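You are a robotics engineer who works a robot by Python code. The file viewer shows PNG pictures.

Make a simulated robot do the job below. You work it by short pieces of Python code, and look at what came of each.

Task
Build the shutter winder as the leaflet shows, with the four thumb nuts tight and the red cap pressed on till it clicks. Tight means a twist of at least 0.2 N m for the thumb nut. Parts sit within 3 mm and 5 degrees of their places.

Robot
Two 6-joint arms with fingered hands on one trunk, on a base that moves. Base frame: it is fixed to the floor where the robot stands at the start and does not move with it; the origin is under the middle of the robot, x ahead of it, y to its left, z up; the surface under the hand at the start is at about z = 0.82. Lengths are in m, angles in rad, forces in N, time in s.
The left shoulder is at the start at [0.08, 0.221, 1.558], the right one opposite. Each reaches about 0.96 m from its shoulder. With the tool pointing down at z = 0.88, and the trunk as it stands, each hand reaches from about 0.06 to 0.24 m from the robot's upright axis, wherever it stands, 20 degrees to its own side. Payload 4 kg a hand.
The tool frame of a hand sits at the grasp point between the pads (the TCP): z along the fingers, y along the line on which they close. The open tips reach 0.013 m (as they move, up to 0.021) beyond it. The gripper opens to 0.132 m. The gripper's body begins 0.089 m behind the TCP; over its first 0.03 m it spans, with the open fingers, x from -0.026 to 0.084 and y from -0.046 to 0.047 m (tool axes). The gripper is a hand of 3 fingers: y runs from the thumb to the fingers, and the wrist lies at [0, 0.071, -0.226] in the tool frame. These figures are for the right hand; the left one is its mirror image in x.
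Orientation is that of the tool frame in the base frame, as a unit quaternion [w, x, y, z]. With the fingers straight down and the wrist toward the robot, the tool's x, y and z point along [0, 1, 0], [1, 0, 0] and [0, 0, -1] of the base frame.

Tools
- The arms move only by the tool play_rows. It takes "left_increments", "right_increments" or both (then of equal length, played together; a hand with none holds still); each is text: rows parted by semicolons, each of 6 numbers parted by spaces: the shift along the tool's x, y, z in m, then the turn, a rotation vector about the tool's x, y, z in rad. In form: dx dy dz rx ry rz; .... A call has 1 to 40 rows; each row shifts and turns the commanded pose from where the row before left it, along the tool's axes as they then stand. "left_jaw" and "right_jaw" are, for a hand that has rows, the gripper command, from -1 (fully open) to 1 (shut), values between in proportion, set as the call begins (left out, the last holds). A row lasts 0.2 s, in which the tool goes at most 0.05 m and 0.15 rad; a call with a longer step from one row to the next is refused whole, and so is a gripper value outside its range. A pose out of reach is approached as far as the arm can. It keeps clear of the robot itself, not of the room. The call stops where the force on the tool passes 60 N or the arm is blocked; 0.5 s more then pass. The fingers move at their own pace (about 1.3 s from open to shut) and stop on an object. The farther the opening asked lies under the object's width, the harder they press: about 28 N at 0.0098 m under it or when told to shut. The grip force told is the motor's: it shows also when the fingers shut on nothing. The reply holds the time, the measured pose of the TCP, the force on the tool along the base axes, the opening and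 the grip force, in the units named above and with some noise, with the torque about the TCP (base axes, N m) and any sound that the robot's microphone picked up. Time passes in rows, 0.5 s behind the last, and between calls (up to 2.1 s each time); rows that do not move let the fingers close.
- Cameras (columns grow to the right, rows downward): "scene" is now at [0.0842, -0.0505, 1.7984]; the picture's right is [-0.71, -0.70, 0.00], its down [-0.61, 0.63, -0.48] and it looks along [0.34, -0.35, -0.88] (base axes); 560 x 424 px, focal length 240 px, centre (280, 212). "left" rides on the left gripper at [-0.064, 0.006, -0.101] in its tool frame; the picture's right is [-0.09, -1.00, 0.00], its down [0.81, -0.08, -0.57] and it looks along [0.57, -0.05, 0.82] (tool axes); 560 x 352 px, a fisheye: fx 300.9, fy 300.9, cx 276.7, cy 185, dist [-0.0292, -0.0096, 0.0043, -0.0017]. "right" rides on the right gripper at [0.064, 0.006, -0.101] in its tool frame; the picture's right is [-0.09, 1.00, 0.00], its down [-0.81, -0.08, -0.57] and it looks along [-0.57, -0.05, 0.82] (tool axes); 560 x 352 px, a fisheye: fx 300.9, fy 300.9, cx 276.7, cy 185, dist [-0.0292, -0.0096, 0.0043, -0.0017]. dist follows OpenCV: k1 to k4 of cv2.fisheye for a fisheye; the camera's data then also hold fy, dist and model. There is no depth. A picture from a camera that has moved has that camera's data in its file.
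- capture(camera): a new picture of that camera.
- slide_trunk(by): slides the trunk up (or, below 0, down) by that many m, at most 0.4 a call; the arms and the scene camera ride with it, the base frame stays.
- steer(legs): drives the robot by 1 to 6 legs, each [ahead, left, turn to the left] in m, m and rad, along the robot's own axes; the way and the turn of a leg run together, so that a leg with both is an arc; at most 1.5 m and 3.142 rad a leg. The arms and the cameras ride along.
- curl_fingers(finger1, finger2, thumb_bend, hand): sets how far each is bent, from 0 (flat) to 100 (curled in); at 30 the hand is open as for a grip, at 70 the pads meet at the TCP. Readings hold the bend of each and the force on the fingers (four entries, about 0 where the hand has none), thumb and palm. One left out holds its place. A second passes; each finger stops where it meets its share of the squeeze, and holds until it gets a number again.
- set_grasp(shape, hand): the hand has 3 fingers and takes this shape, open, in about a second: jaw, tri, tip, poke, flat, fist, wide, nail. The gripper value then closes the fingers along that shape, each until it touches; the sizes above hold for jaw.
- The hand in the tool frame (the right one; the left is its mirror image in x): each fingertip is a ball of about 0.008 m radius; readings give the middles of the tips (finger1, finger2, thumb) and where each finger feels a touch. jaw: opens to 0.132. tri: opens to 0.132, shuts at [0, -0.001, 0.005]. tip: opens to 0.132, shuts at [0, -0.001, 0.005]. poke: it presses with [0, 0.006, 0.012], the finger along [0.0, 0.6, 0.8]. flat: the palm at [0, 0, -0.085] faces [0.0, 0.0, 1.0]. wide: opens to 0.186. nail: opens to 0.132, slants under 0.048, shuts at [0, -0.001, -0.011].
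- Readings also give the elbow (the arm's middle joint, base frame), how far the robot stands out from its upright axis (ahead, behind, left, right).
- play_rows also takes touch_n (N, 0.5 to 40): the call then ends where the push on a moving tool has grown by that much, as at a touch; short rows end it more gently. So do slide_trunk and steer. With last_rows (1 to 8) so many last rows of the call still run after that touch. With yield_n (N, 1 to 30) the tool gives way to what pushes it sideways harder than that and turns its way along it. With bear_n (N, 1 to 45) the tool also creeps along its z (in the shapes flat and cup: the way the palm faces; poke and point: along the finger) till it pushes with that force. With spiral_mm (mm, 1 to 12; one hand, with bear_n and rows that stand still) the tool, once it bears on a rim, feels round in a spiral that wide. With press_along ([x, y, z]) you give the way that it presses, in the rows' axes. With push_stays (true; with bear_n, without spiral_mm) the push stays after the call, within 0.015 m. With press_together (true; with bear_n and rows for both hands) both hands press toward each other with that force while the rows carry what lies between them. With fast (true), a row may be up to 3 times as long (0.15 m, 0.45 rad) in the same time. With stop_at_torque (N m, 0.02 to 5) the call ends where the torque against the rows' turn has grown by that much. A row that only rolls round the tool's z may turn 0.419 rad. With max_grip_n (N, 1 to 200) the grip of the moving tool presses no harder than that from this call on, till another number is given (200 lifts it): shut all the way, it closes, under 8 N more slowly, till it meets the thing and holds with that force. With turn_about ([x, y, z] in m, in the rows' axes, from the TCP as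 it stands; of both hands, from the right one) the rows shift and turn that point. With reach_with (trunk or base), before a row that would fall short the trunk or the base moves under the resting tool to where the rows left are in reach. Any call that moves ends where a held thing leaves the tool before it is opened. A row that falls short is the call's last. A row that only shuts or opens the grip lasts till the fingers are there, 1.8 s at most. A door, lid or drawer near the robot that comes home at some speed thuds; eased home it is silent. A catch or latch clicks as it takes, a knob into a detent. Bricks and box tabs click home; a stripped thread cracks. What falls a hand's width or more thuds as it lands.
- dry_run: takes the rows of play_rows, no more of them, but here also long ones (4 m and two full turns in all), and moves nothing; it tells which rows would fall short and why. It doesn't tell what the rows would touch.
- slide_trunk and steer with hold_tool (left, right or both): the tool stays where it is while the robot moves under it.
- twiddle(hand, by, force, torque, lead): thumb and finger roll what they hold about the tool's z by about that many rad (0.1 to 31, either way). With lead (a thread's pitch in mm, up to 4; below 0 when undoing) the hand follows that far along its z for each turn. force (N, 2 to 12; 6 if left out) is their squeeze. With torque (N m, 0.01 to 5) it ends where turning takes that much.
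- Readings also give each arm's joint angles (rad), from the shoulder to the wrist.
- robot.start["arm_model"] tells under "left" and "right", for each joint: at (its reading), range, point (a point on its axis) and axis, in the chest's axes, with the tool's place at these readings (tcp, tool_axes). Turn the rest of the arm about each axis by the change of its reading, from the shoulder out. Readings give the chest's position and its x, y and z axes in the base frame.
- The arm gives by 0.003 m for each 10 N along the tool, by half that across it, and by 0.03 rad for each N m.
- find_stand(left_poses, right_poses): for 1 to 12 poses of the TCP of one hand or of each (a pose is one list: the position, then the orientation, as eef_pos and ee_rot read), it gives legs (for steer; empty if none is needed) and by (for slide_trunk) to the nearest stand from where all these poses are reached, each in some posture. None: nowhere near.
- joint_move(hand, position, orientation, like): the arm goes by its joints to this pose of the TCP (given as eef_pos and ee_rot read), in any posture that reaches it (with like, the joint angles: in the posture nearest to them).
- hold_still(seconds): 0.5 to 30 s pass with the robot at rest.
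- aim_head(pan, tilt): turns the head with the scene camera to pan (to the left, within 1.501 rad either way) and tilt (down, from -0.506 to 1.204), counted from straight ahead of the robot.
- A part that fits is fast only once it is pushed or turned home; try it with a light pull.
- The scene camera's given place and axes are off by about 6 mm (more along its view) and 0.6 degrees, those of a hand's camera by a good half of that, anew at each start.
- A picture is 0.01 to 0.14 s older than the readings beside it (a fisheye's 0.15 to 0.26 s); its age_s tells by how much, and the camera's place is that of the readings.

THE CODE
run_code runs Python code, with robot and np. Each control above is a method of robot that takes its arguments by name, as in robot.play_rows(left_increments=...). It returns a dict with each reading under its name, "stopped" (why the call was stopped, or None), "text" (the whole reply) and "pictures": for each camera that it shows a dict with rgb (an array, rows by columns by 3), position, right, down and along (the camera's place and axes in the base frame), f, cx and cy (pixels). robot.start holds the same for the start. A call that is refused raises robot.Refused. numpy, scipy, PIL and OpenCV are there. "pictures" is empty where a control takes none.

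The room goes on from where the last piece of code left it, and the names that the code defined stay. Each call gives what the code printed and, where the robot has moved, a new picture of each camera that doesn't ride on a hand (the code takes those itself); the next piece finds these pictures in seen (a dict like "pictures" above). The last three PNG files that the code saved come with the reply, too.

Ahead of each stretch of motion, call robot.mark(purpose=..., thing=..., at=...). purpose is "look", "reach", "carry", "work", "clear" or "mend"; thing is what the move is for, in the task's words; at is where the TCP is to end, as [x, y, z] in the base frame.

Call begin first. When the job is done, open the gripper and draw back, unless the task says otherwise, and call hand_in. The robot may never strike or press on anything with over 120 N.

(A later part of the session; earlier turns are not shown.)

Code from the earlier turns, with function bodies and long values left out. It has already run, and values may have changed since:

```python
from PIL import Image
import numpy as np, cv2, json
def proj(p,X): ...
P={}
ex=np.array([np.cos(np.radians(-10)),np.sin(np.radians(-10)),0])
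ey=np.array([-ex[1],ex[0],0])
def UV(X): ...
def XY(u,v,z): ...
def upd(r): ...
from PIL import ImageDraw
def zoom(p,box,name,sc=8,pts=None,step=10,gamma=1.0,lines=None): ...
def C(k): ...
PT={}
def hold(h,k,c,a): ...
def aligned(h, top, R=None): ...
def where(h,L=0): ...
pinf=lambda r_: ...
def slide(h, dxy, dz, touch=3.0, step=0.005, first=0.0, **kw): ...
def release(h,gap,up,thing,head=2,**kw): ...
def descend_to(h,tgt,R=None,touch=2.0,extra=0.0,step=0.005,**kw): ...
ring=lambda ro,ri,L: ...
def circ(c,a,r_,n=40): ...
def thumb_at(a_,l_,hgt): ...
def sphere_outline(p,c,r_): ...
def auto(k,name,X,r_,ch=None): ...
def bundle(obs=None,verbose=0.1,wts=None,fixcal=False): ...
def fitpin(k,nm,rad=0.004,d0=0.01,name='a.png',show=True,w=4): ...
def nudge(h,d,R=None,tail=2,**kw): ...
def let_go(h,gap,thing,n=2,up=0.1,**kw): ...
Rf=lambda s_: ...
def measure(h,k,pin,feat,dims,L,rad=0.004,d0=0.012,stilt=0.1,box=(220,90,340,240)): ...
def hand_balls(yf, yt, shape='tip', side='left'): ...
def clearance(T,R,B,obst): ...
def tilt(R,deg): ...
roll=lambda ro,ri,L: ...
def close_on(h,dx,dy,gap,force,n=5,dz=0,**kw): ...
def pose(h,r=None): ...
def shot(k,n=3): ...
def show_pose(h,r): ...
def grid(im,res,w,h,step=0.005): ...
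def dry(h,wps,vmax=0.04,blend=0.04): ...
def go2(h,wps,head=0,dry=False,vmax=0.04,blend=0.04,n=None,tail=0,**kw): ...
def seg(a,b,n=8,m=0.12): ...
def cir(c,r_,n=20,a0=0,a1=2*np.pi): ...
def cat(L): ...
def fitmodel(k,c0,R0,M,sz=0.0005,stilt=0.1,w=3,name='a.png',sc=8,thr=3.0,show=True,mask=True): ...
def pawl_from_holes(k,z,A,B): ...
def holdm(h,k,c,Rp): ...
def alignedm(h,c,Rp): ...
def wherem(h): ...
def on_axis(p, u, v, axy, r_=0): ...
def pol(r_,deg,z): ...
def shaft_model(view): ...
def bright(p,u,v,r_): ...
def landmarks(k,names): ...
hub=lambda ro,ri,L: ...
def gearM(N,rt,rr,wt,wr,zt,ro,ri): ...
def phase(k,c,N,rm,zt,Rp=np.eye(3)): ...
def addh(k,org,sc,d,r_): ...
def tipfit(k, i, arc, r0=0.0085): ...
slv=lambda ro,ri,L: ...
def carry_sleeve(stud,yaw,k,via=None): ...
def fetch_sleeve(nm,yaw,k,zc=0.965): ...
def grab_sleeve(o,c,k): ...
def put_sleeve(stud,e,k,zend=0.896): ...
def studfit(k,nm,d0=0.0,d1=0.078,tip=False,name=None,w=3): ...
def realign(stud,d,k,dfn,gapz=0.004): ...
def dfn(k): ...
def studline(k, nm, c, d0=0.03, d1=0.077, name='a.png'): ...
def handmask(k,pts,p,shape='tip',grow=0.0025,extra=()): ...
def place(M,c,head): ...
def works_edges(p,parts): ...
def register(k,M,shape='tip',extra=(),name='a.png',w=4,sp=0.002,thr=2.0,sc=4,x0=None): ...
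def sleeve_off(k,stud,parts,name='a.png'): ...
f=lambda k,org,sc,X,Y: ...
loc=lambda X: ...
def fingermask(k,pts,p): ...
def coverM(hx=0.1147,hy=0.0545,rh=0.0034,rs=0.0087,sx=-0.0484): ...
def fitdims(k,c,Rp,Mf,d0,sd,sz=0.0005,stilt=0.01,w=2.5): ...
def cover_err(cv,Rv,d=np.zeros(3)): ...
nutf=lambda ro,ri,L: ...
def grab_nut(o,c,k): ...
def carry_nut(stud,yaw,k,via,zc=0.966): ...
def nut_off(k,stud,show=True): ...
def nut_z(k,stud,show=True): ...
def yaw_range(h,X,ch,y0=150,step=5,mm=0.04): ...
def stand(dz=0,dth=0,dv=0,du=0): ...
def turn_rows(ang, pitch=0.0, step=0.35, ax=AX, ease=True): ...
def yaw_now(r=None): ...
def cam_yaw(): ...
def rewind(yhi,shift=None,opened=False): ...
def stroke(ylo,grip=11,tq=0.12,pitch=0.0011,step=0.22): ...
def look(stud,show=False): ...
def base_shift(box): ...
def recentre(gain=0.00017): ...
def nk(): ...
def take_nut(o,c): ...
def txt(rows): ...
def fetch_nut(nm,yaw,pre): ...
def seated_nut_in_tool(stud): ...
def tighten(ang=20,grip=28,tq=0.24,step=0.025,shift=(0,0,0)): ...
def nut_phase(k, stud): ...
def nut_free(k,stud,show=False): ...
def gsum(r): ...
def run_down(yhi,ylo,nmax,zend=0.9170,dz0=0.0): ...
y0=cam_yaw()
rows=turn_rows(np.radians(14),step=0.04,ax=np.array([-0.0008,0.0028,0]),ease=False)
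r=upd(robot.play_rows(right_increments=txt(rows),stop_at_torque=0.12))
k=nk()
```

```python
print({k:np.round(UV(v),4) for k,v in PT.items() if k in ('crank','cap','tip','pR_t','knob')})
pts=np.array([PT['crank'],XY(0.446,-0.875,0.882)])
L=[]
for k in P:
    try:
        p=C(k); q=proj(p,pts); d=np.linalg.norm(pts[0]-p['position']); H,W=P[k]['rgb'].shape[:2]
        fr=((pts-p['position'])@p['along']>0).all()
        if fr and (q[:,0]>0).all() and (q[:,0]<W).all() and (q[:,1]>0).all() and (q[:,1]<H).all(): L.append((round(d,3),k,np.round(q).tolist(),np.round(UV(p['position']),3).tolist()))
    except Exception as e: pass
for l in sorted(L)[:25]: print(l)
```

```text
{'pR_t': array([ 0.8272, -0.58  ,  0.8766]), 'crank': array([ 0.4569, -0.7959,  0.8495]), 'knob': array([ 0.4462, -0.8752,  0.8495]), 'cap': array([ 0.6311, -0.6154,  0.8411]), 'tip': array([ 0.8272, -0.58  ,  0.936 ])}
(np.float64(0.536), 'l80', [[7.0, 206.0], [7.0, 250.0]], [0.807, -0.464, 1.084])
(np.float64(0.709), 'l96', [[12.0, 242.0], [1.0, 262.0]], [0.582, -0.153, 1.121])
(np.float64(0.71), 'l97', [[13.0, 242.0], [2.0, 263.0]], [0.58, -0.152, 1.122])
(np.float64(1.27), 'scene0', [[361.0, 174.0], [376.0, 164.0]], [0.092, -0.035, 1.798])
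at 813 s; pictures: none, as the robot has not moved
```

```python
def seeing(X,n=14):
    L=[]
    for k in P:
        try:
            p=C(k); q=proj(p,np.array([X]))[0]; d=np.linalg.norm(X-p['position']); H,W=P[k]['rgb'].shape[:2]
            if (X-p['position'])@p['along']>0 and 5<q[0]<W-5 and 5<q[1]<H-5: L.append((round(float(d),3),k,np.round(q).astype(int).tolist(),np.round(UV(p['position']),3).tolist()))
        except Exception as e: pass
    return sorted(L)[:n]
Lh=seeing(PT['crank']); Lk=seeing(XY(0.446,-0.875,0.87))
for l in Lh: print('hub',l)
for l in Lk: print('knob',l)
def sheet(L,name,half=70,sc=3,cols=4):
    W=Image.new('RGB',(2*half*sc*min(cols,len(L)),2*half*sc*((len(L)+cols-1)//cols)))
    for i,l in enumerate(L):
        u,v=l[2]; im=Image.fromarray(np.uint8(np.clip((np.asarray(P[l[1]]['rgb'],float)/255)**0.7*255,0,255))).crop((u-half,v-half,u+half,v+half)).resize((2*half*sc,)*2,Image.BICUBIC); ImageDraw.Draw(im).text((4,4),l[1],fill=(0,255,255)); W.paste(im,(i%cols*2*half*sc,i//cols*2*half*sc))
    W.save(name)
sheet(Lh[:8],'a.png',60,3); sheet(Lk[:8],'b.png',60,3)
```

```text
hub (0.149, 'r108', [536, 62], [0.483, -0.906, 0.947])
hub (0.15, 'r109', [547, 59], [0.487, -0.909, 0.943])
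hub (0.163, 'r29', [74, 207], [0.392, -0.682, 0.946])
hub (0.164, 'r28', [81, 203], [0.391, -0.684, 0.95])
hub (0.18, 'r30', [97, 176], [0.392, -0.683, 0.974])
hub (0.536, 'l80', [7, 206], [0.807, -0.464, 1.084])
hub (0.703, 'l81', [7, 245], [0.588, -0.154, 1.103])
hub (0.703, 'l82', [6, 245], [0.588, -0.153, 1.103])
hub (0.703, 'l83', [7, 245], [0.588, -0.153, 1.103])
hub (0.703, 'l85', [6, 246], [0.588, -0.153, 1.103])
hub (0.703, 'l86', [6, 246], [0.588, -0.153, 1.102])
hub (0.703, 'l87', [6, 246], [0.588, -0.153, 1.102])
hub (0.703, 'l88', [6, 245], [0.588, -0.154, 1.104])
hub (0.704, 'l84', [6, 245], [0.589, -0.153, 1.103])
knob (0.587, 'l80', [10, 245], [0.807, -0.464, 1.084])
knob (1.301, 'scene0', [376, 165], [0.092, -0.035, 1.798])
at 813 s; pictures: a.png, b.png
```

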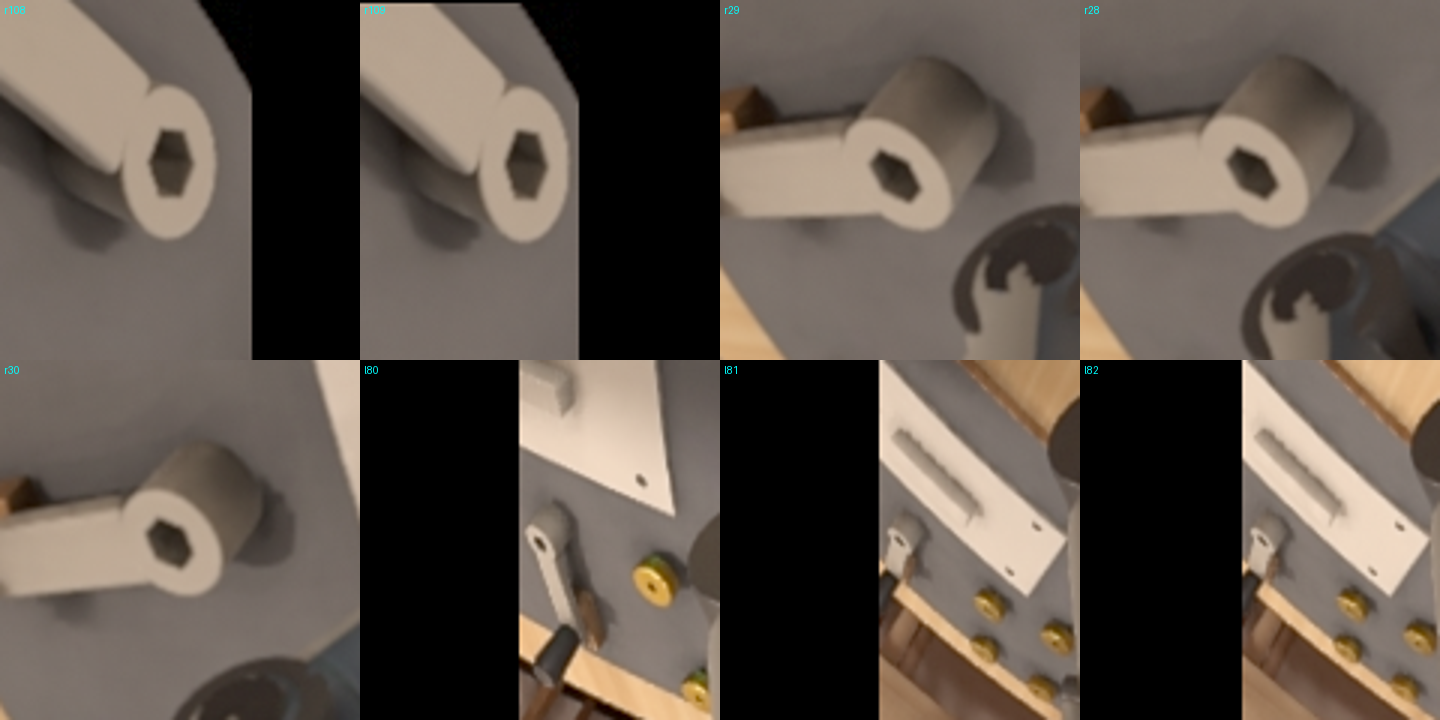

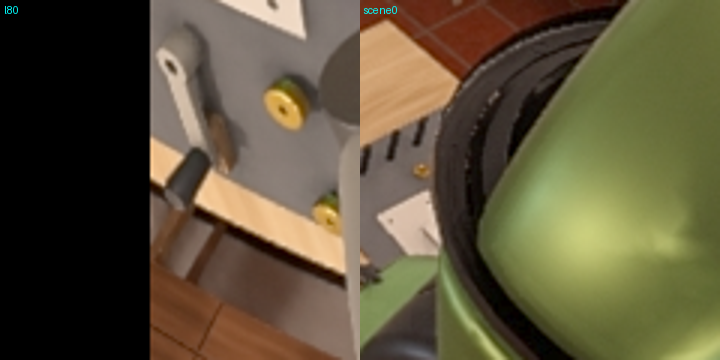

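```python
import cv2
def rect(k,c,half=0.03,res=0.0001,gamma=0.7):
    p=C(k); n=int(2*half/res); g=(np.arange(n)-n/2+0.5)*res
    # picture right = -v (robot's right), picture up = +u
    Xs=c+(-g[:,None,None])*ex+(-g[None,:,None])*ey
    q=proj(p,Xs.reshape(-1,3)).reshape(n,n,2).astype(np.float32)
    im=cv2.remap(np.asarray(P[k]['rgb'],np.float32),q[...,0],q[...,1],cv2.INTER_CUBIC)
    im=Image.fromarray(np.uint8(np.clip((np.clip(im,0,255)/255)**gamma*255,0,255))); ImageDraw.Draw(im).text((4,4),k,fill=(0,255,255)); return im
W=Image.new('RGB',(1500,1000))
for i,k in enumerate(['r108','r109','r28','r29','r30']): W.paste(rect(k,PT['crank']-0.015*ey,0.035,0.00014),(i%3*500,i//3*500))
W.save('a.png')
def crankM(rh,rc,ph,wa,za):
    L=[cir((0,0,0),rh,24,0.9,2*np.pi-0.9)]
    for j in range(6):
        a,b=ph*10+j*np.pi/3,ph*10+(j+1)*np.pi/3; L.append(seg((rc*np.cos(a),rc*np.sin(a),0),(rc*np.cos(b),rc*np.sin(b),0),4,0.25))
    L+=[seg((0.016,wa,za),(0.055,wa,za),14,0),seg((0.016,-wa,za),(0.055,-wa,za),14,0)]
    return cat(L)
def Rh(h): return np.stack([np.cos(np.radians(h))*ex+np.sin(np.radians(h))*ey,-np.sin(np.radians(h))*ex+np.cos(np.radians(h))*ey,[0,0,1.]],1)
zoom(P['l96'],(290,90,450,220),'b.png',7,gamma=0.9)
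```

```text
at 813 s; pictures: a.png, b.png
```

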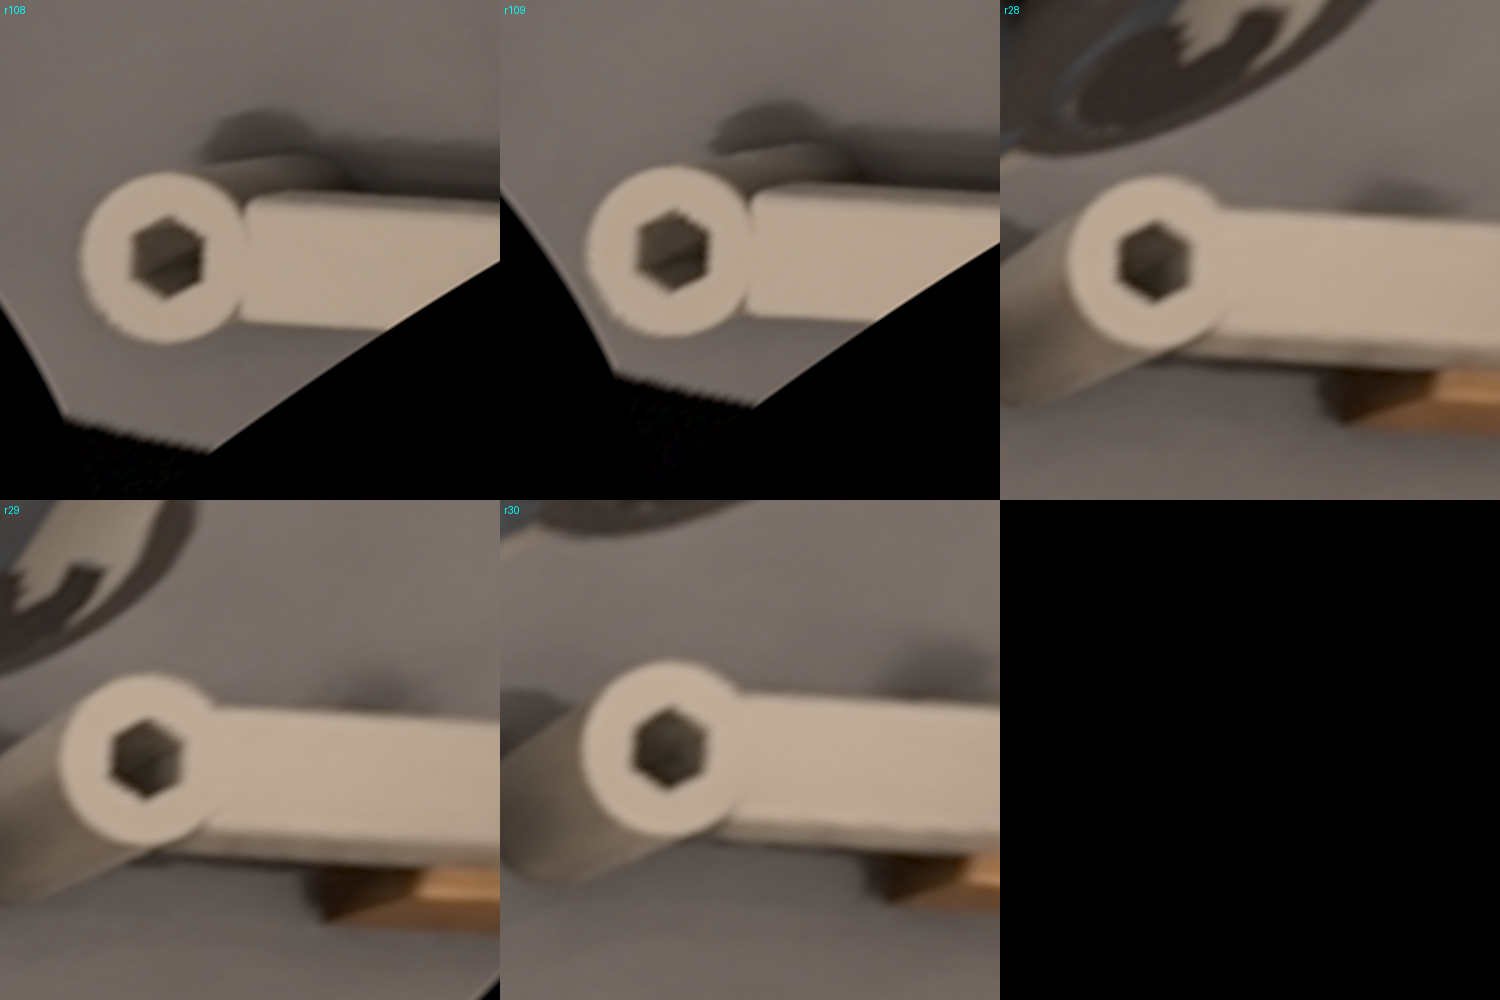

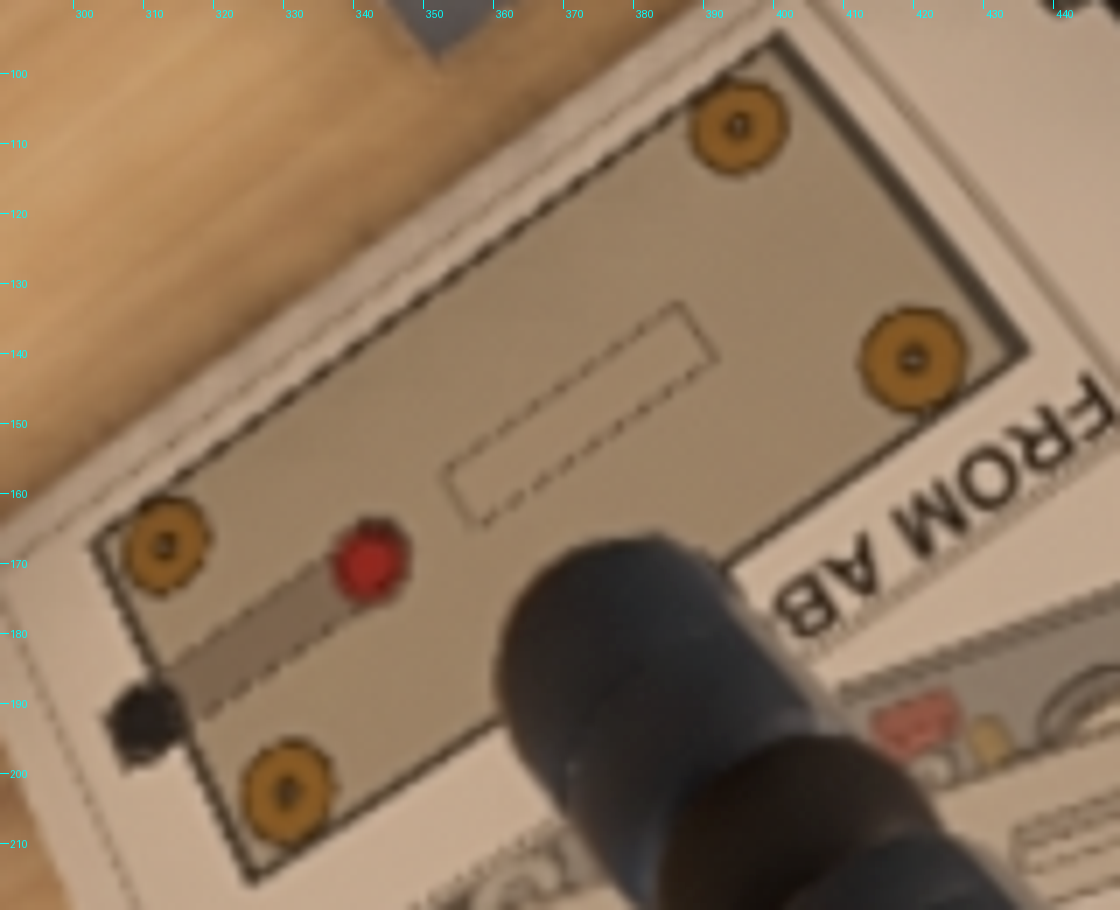

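```python
Ls=seeing(np.r_[PT['tip'][:2],0.922],40)
for l in Ls: print(l)
sel=[Ls[0]]; 
for l in Ls[1:]:
    if all(np.linalg.norm(np.array(l[3])-np.array(s[3]))>0.012 for s in sel): sel.append(l)
sheet(sel[:8],'a.png',45,4)
```

```text
(0.092, 'l38', [267, 266], [0.821, -0.51, 0.981])
(0.093, 'l37', [280, 255], [0.818, -0.512, 0.984])
(0.095, 'r33', [259, 50], [0.822, -0.594, 1.016])
(0.096, 'r34', [256, 42], [0.822, -0.591, 1.018])
(0.101, 'r119', [388, 59], [0.804, -0.611, 1.015])
(0.102, 'r116', [389, 64], [0.802, -0.612, 1.016])
(0.103, 'r118', [389, 65], [0.802, -0.612, 1.017])
(0.103, 'r120', [383, 63], [0.802, -0.61, 1.017])
(0.103, 'r121', [387, 60], [0.803, -0.612, 1.017])
(0.103, 'r122', [384, 62], [0.803, -0.611, 1.017])
(0.103, 'r123', [386, 65], [0.802, -0.611, 1.016])
(0.103, 'r127', [388, 62], [0.802, -0.612, 1.017])
(0.104, 'r115', [385, 61], [0.802, -0.611, 1.018])
(0.104, 'r117', [384, 60], [0.803, -0.611, 1.018])
(0.104, 'r124', [387, 60], [0.803, -0.612, 1.018])
(0.104, 'r125', [386, 60], [0.803, -0.611, 1.018])
(0.104, 'r126', [386, 60], [0.803, -0.611, 1.018])
(0.105, 'l58', [353, 309], [0.775, -0.507, 0.976])
(0.107, 'l66', [270, 207], [0.816, -0.512, 1.004])
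(0.107, 'l67', [274, 208], [0.815, -0.512, 1.004])
(0.107, 'r128', [407, 84], [0.801, -0.624, 1.016])
(0.115, 'r32', [261, 38], [0.822, -0.592, 1.037])
(0.121, 'r131', [423, 152], [0.805, -0.653, 1.016])
(0.125, 'r130', [426, 169], [0.811, -0.662, 1.015])
(0.131, 'l10', [236, 298], [0.81, -0.473, 0.995])
(0.132, 'l78', [243, 316], [0.808, -0.465, 0.985])
(0.132, 'l79', [243, 317], [0.808, -0.465, 0.984])
(0.133, 'r20', [401, 270], [0.848, -0.689, 0.995])
(0.133, 'r20b', [401, 271], [0.848, -0.689, 0.995])
(0.139, 'l65', [276, 158], [0.816, -0.51, 1.041])
(0.14, 'r31', [265, 36], [0.822, -0.595, 1.061])
(0.142, 'l64', [270, 156], [0.821, -0.51, 1.045])
(0.142, 'r129', [395, 230], [0.839, -0.687, 1.015])
(0.142, 'r66', [398, 228], [0.725, -0.609, 1.017])
(0.142, 'r67', [396, 226], [0.726, -0.609, 1.017])
(0.142, 'r68', [399, 224], [0.726, -0.609, 1.018])
(0.142, 'r69', [396, 225], [0.726, -0.609, 1.018])
(0.142, 'r71', [396, 228], [0.725, -0.608, 1.016])
(0.142, 'r76', [397, 226], [0.725, -0.608, 1.017])
(0.142, 'r78', [399, 228], [0.725, -0.609, 1.016])
at 813 s; pictures: a.png
```

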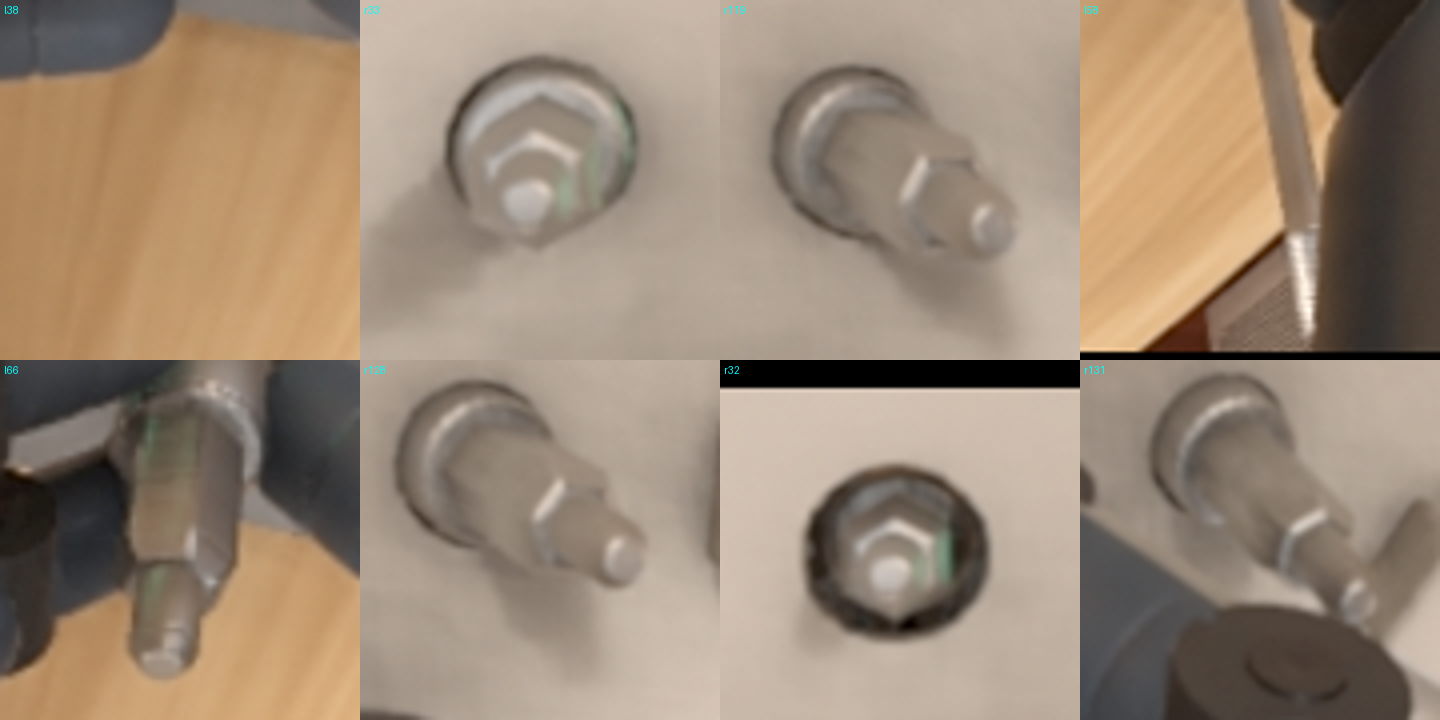

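```python
W=Image.new('RGB',(1500,1000))
for i,(k,z) in enumerate([('r33',0.908),('r33',0.926),('r32',0.926),('r126',0.926),('r128',0.926),('r131',0.926)]): W.paste(rect(k,np.r_[PT['tip'][:2],z],0.0175,0.00007,gamma=1.4),(i%3*500,i//3*500))
W.save('a.png')
import os; print([f for f in os.listdir('.') if f.endswith('png')])
print([k for k in P])
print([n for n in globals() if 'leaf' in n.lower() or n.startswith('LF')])
```

```text
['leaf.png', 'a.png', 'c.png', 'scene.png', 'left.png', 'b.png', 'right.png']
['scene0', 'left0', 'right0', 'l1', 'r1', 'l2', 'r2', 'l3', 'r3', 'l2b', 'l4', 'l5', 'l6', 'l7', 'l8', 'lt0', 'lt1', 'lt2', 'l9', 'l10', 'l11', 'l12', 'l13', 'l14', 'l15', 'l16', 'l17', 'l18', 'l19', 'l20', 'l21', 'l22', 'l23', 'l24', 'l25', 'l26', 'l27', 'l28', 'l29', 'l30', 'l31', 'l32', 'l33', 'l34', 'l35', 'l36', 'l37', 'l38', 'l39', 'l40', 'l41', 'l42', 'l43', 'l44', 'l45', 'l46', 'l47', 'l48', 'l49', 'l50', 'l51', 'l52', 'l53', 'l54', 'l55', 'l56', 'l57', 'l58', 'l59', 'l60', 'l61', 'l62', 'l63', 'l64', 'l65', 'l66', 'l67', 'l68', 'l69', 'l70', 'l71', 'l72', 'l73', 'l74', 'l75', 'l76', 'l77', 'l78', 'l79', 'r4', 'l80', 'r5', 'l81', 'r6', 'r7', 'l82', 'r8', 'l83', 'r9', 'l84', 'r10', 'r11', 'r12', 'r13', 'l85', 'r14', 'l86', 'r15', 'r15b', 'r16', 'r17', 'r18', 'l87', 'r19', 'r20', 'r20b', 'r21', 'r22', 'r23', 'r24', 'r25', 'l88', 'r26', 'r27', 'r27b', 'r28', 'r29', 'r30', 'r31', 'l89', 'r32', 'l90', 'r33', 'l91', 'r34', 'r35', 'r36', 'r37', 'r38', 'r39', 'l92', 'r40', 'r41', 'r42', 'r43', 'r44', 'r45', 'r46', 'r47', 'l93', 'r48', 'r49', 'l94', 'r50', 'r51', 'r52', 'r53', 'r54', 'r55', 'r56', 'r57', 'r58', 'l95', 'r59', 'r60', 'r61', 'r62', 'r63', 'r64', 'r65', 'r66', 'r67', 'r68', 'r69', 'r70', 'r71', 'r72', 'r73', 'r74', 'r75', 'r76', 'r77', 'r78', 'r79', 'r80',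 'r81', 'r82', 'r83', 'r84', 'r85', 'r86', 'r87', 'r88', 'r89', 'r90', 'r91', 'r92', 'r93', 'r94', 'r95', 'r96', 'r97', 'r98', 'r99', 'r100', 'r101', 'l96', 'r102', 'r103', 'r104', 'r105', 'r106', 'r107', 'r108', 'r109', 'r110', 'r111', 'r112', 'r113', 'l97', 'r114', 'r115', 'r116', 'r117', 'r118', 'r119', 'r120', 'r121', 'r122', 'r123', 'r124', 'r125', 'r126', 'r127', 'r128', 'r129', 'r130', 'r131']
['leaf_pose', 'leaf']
at 813 s; pictures: a.png
```

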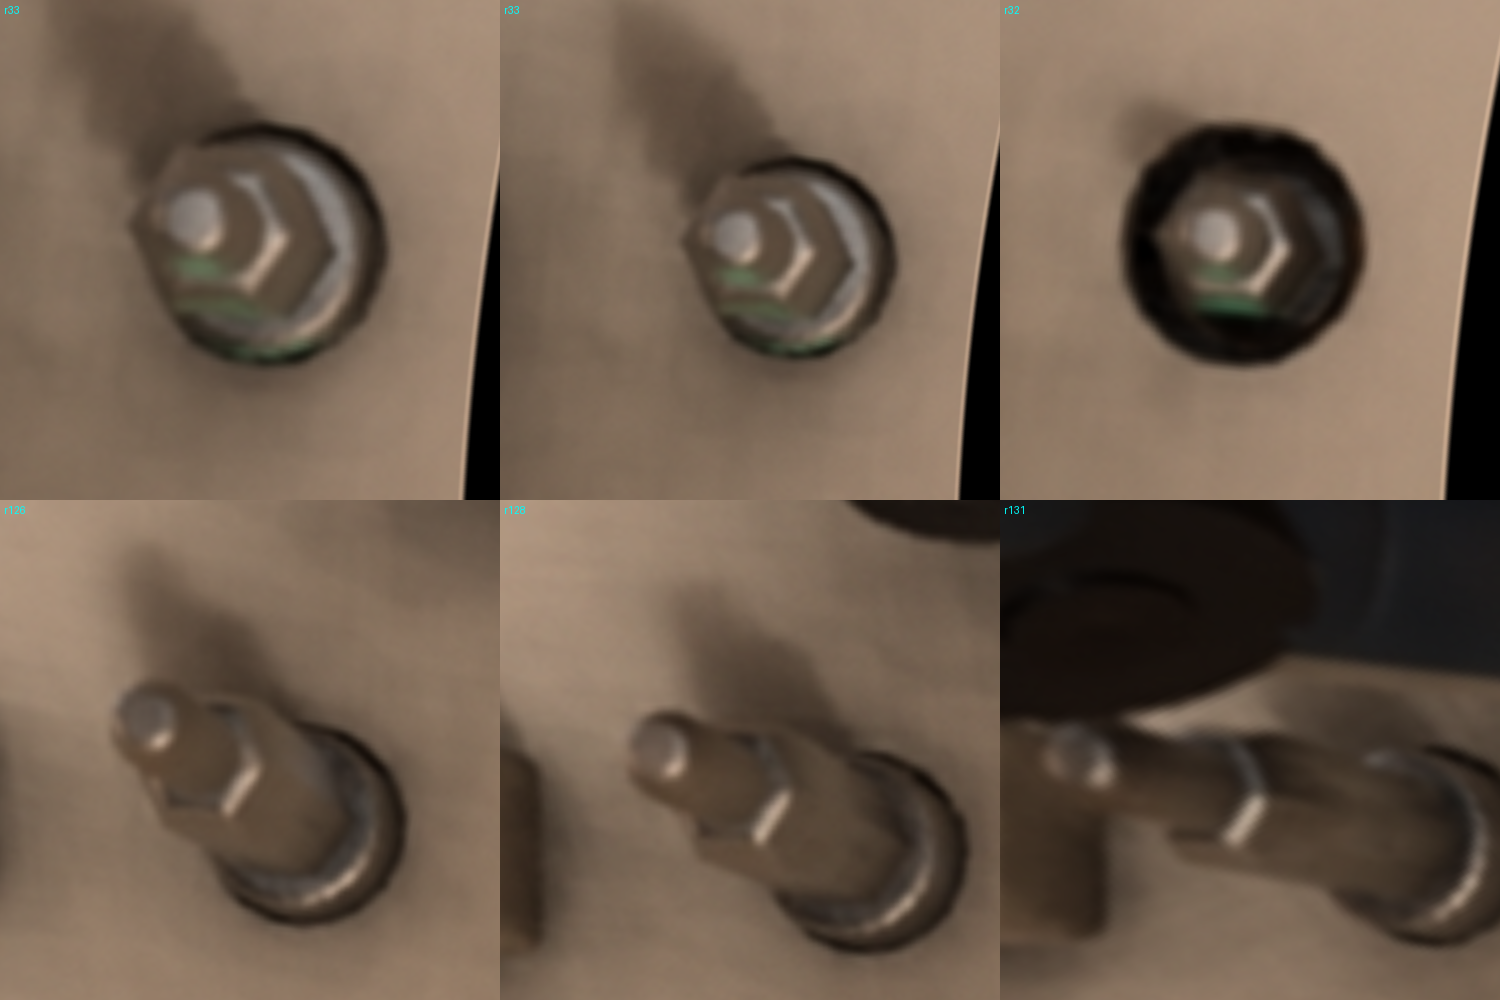

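View /tmp/leaf.png

```text
The path /tmp/leaf.png does not exist. Please provide a valid path.
```

```python
print(os.getcwd())
im=Image.open('leaf.png'); print(im.size); im.save('a.png')
zoom(P['r27'],(0,0,560,352),'b.png',2,gamma=0.8); zoom(P['l88'],(130,220,330,352),'c.png',5,gamma=0.8)
```

```text
/workdir/runs/start0
(1566, 1033)
at 813 s; pictures: a.png, b.png, c.png
```

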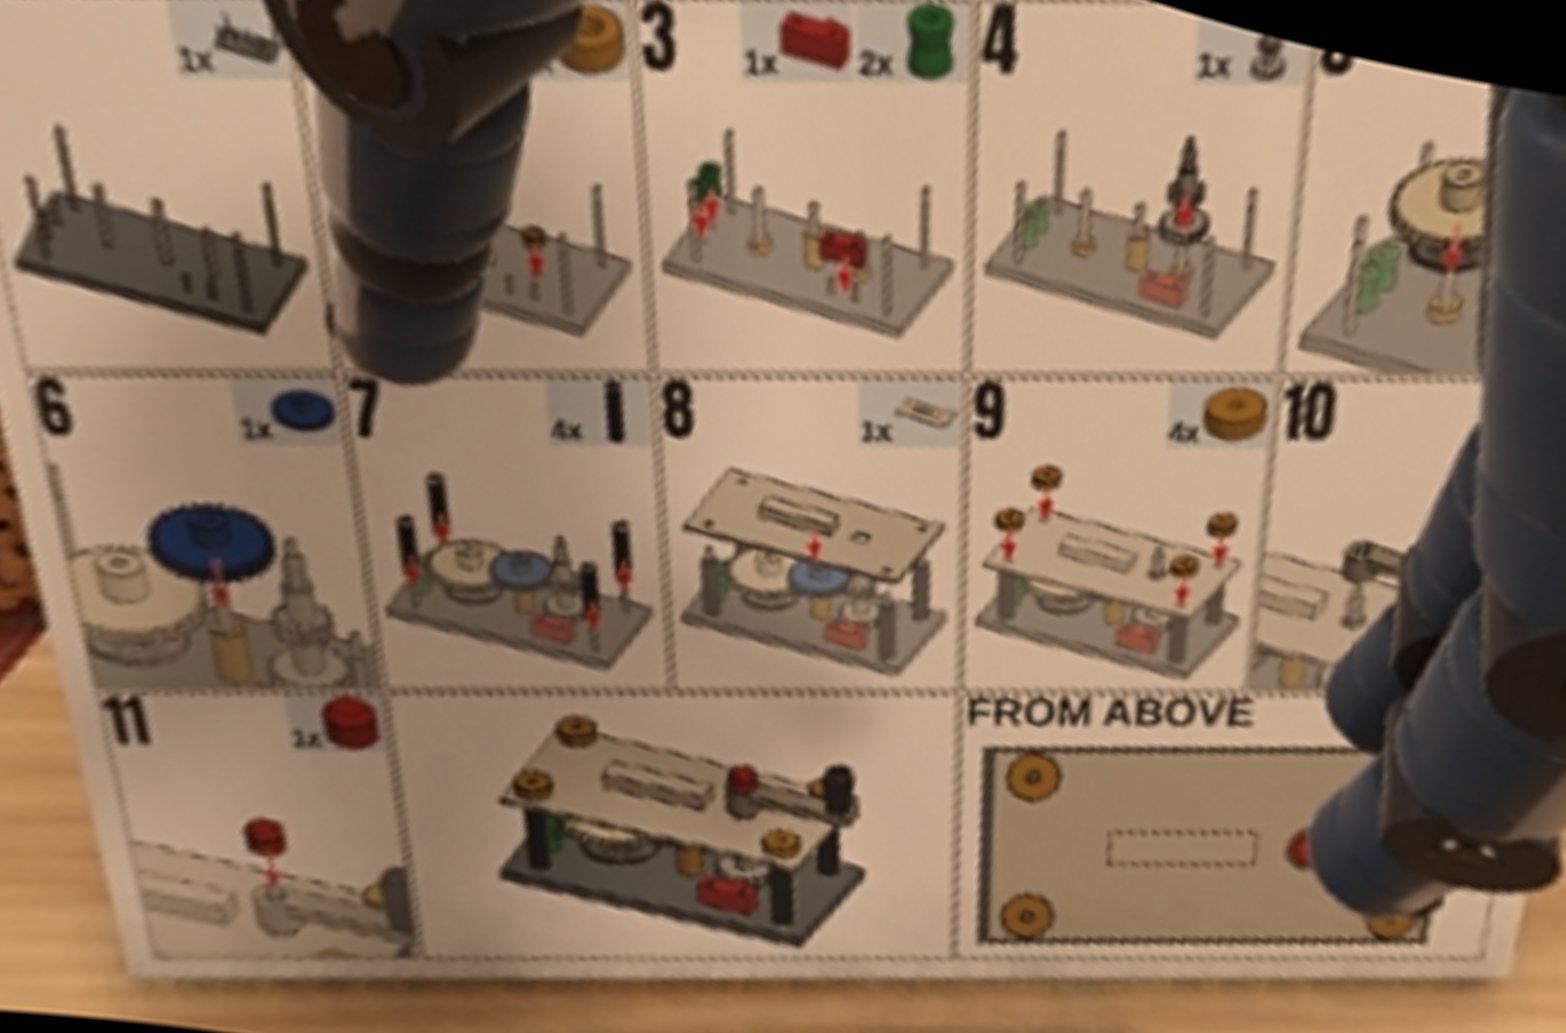

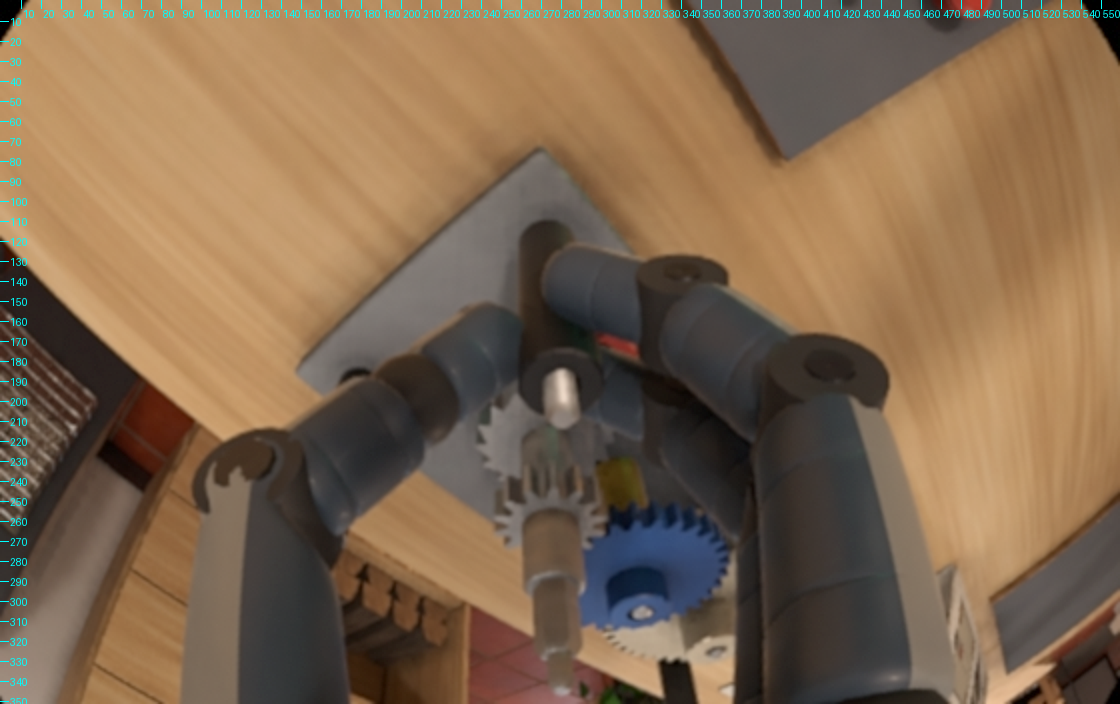

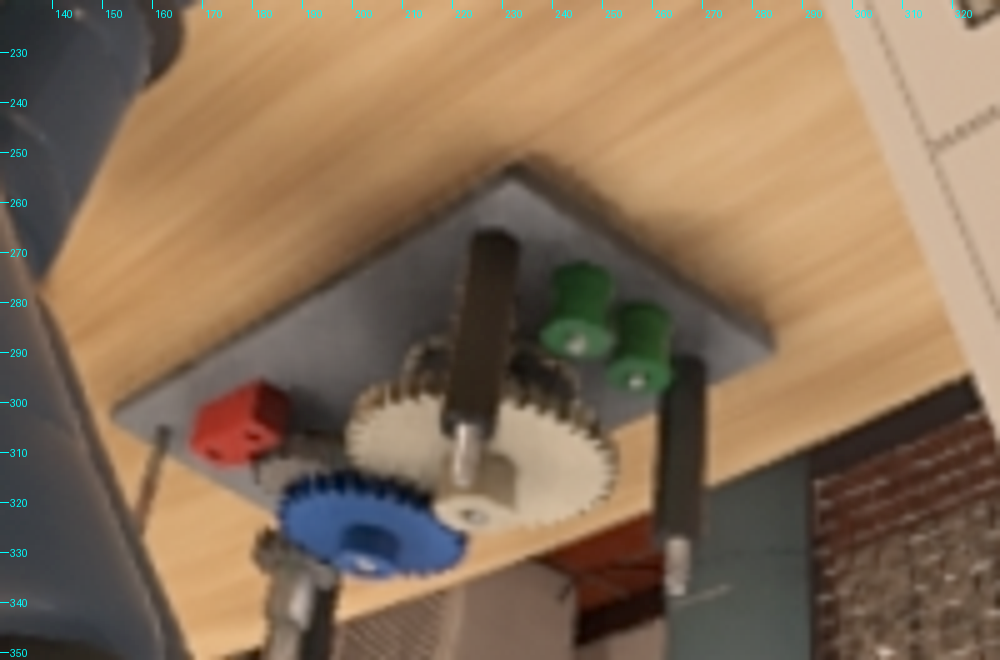

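```python
print({k:np.round(UV(v),4) for k,v in PT.items()})
ks=['l64','l65','l66','l67','l68','l69','l70','l71','l72','l73','l74','l75','l76','l77','l78','l79','r19','r20','r20b','r21','r22','r23','r24','r25','r26','r27','r27b','r6','r7','r8','r12','r13','r14','r15']
X=np.r_[PT['tip'][:2],0.85]-0.012*ex
L=[l for l in seeing(X,400) if l[1] in ks]
sel=[]
for l in L:
    if all(np.linalg.norm(np.array(l[3])-np.array(s[3]))>0.015 for s in sel): sel.append(l)
print(sel); sheet(sel[:12],'a.png',60,3)
```

```text
{'blue': array([ 0.6372, -0.0951,  0.8578]), 'bush': array([ 0.667 , -0.1507,  0.8611]), 'cA': array([ 0.5448, -0.7399,  0.8312]), 'cB': array([ 0.5501, -0.6602,  0.8312]), 'cFL': array([ 0.8844, -0.4143,  0.8315]), 'cFR': array([ 0.8799, -0.6461,  0.8312]), 'cNL': array([ 0.7744, -0.4115,  0.8314]), 'cNR': array([ 0.7708, -0.645 ,  0.831 ]), 'gF_b': array([ 0.8421, -0.4302,  0.8316]), 'gF_t': array([ 0.842 , -0.4303,  0.8548]), 'gN_b': array([ 0.818 , -0.4297,  0.8316]), 'gN_t': array([ 0.8179, -0.4297,  0.8548]), 'green1': array([ 0.6299, -0.0332,  0.8495]), 'green2': array([ 0.4366, -0.0355,  0.8495]), 'n1': array([ 0.5481, -0.8916,  0.841 ]), 'n2': array([ 0.6061, -0.8845,  0.8411]), 'n3': array([ 0.5408, -0.8024,  0.8411]), 'n4': array([ 0.5978, -0.7714,  0.8411]), 'pL_b': array([ 0.8289, -0.482 ,  0.8316]), 'pL_t': array([ 0.8289, -0.482 ,  0.8916]), 'pM_b': array([ 0.828 , -0.5359,  0.8316]), 'pM_t': array([ 0.828, -0.536,  0.894]), 'pR_b': array([ 0.8272, -0.58  ,  0.8316]), 'pR_t': array([ 0.8272, -0.58  ,  0.8766]), 'qL_b': array([ 0.7935, -0.5674,  0.8315]), 'qL_t': array([ 0.7934, -0.5674,  0.8477]), 'qR_b': array([ 0.793 , -0.5914,  0.8316]), 'qR_t': array([ 0.793 , -0.5914,  0.8477]), 'sFL_b': array([ 0.8703, -0.4373,  0.8316]), 'sFL_t': array([ 0.8703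, -0.4373,  0.9117]), 'sFR_b': array([ 0.8664, -0.6273,  0.832 ]), 'sFR_t': array([ 0.8664, -0.6273,  0.9116]), 'sNL_b': array([ 0.7898, -0.436 ,  0.8315]), 'sNL_t': array([ 0.7898, -0.436 ,  0.9118]), 'sNR_b': array([ 0.7866, -0.6259,  0.8318]), 'sNR_t': array([ 0.7866, -0.6259,  0.9117]), 'w1': array([ 0.607 , -0.006 ,  0.8365]), 'w2': array([ 0.5494, -0.0012,  0.836 ]), 'white': array([0.481 , 0.098 , 0.8778]), 'w1b': array([ 0.6055, -0.006 ,  0.836 ]), 'shaft': array([ 0.4885, -0.0278,  0.9206]), 'pawlA': array([ 0.402 , -0.0315,  0.8465]), 'pawlB': array([ 0.3792, -0.0241,  0.8465]), 'k1': array([ 0.6635, -0.6333,  0.8924]), 'k2': array([ 0.661 , -0.6935,  0.8922]), 'k3': array([ 0.6567, -0.7525,  0.8924]), 'k4': array([ 0.6537, -0.8123,  0.8924]), 'crank': array([ 0.4569, -0.7959,  0.8495]), 'knob': array([ 0.4462, -0.8752,  0.8495]), 'cap': array([ 0.6311, -0.6154,  0.8411]), 'tip': array([ 0.8272, -0.58  ,  0.936 ])}
[(0.168, 'l66', [258, 118], [0.816, -0.512, 1.004]), (0.177, 'l78', [234, 203], [0.808, -0.465, 0.985]), (0.184, 'r20', [379, 172], [0.848, -0.689, 0.995]), (0.184, 'r27', [285, 211], [0.748, -0.678, 0.99]), (0.203, 'l65', [264, 100], [0.816, -0.51, 1.041]), (0.203, 'l77', [240, 171], [0.808, -0.466, 1.018]), (0.218, 'l72', [211, 248], [0.807, -0.417, 0.995]), (0.245, 'r25', [283, 151], [0.751, -0.676, 1.066]), (0.247, 'r19', [350, 122], [0.848, -0.688, 1.07]), (0.256, 'l71', [223, 203], [0.806, -0.418, 1.047]), (0.256, 'r6', [200, 305], [0.618, -0.678, 0.98]), (0.287, 'r12', [261, 328], [0.614, -0.737, 0.982]), (0.813, 'l69', [26, 344], [0.412, 0.114, 0.977])]
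at 813 s; pictures: a.png
```

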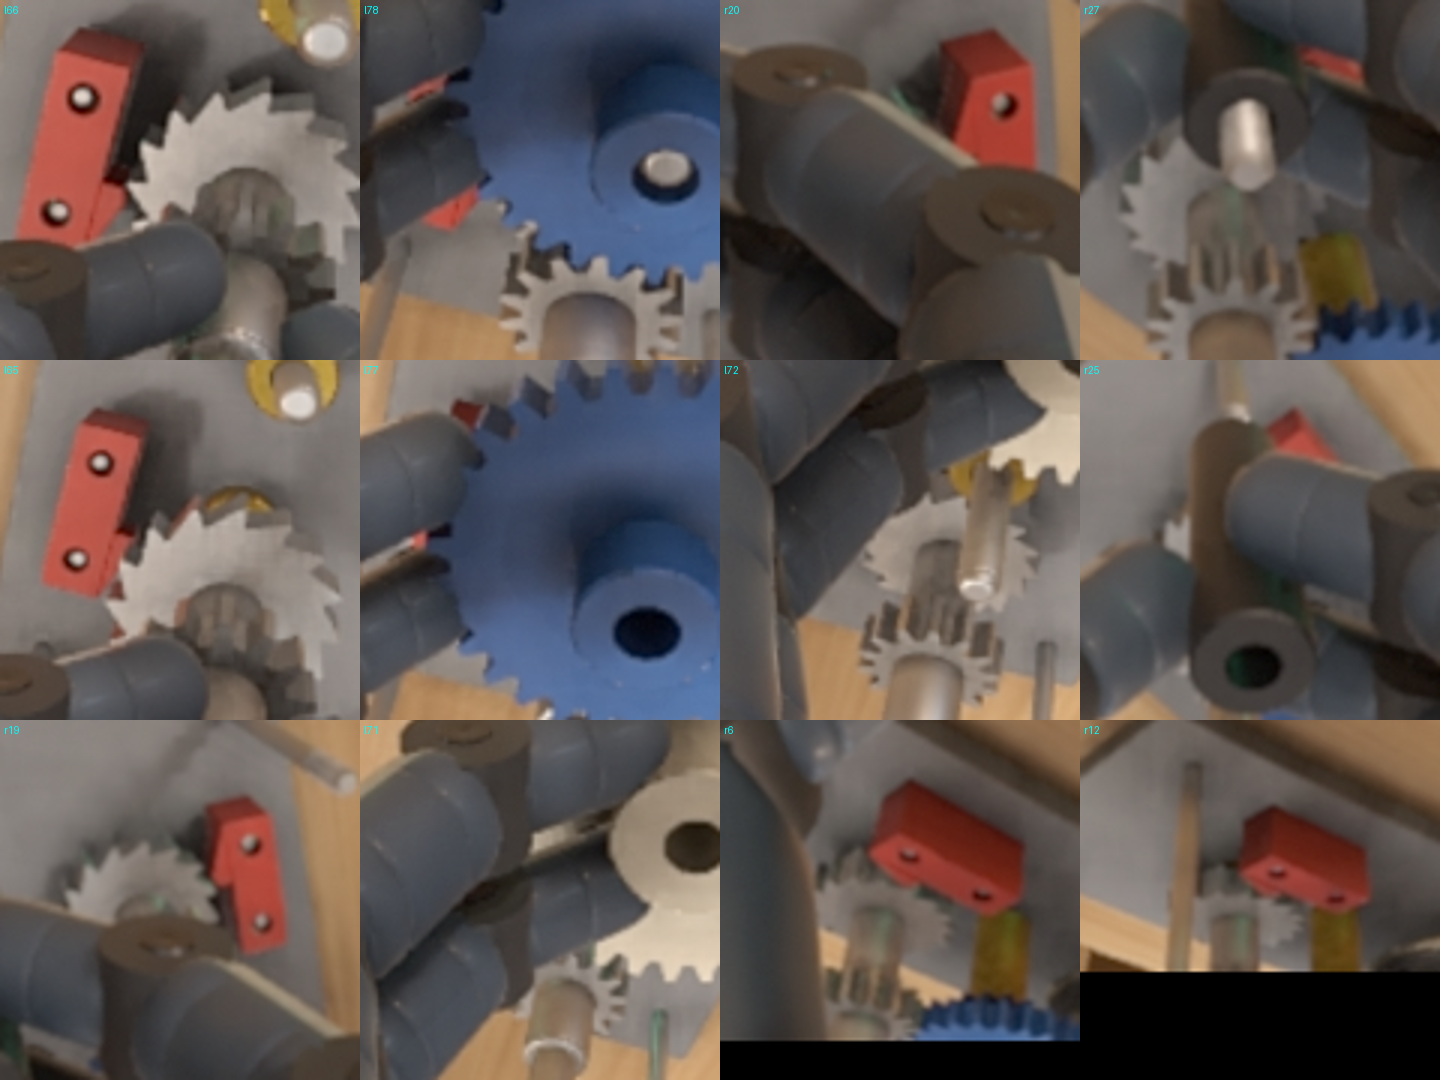

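```python
W=Image.new('RGB',(1500,1000))
for i,k in enumerate(['l66','l67','r19','l65','l64','r6']): W.paste(rect(k,np.r_[PT['tip'][:2],0.8455]-0.01*ex,0.04,0.00016,gamma=0.9),(i%3*500,i//3*500))
W.save('a.png')
zoom(P['l67'],(190,60,330,180),'b.png',8,gamma=0.9)
Lp=seeing(PT['pawlA'],6); print(Lp); sheet(Lp[:4],'c.png',60,3)
```

```text
[(0.109, 'l49', [283, 95], [0.367, -0.032, 0.95]), (0.11, 'l50', [281, 100], [0.366, -0.031, 0.95]), (0.133, 'l48', [279, 78], [0.368, -0.031, 0.975]), (0.133, 'l55', [258, 212], [0.316, -0.037, 0.947]), (0.133, 'l56', [258, 212], [0.316, -0.037, 0.947]), (0.133, 'l57', [258, 212], [0.316, -0.037, 0.947])]
at 813 s; pictures: a.png, b.png, c.png
```

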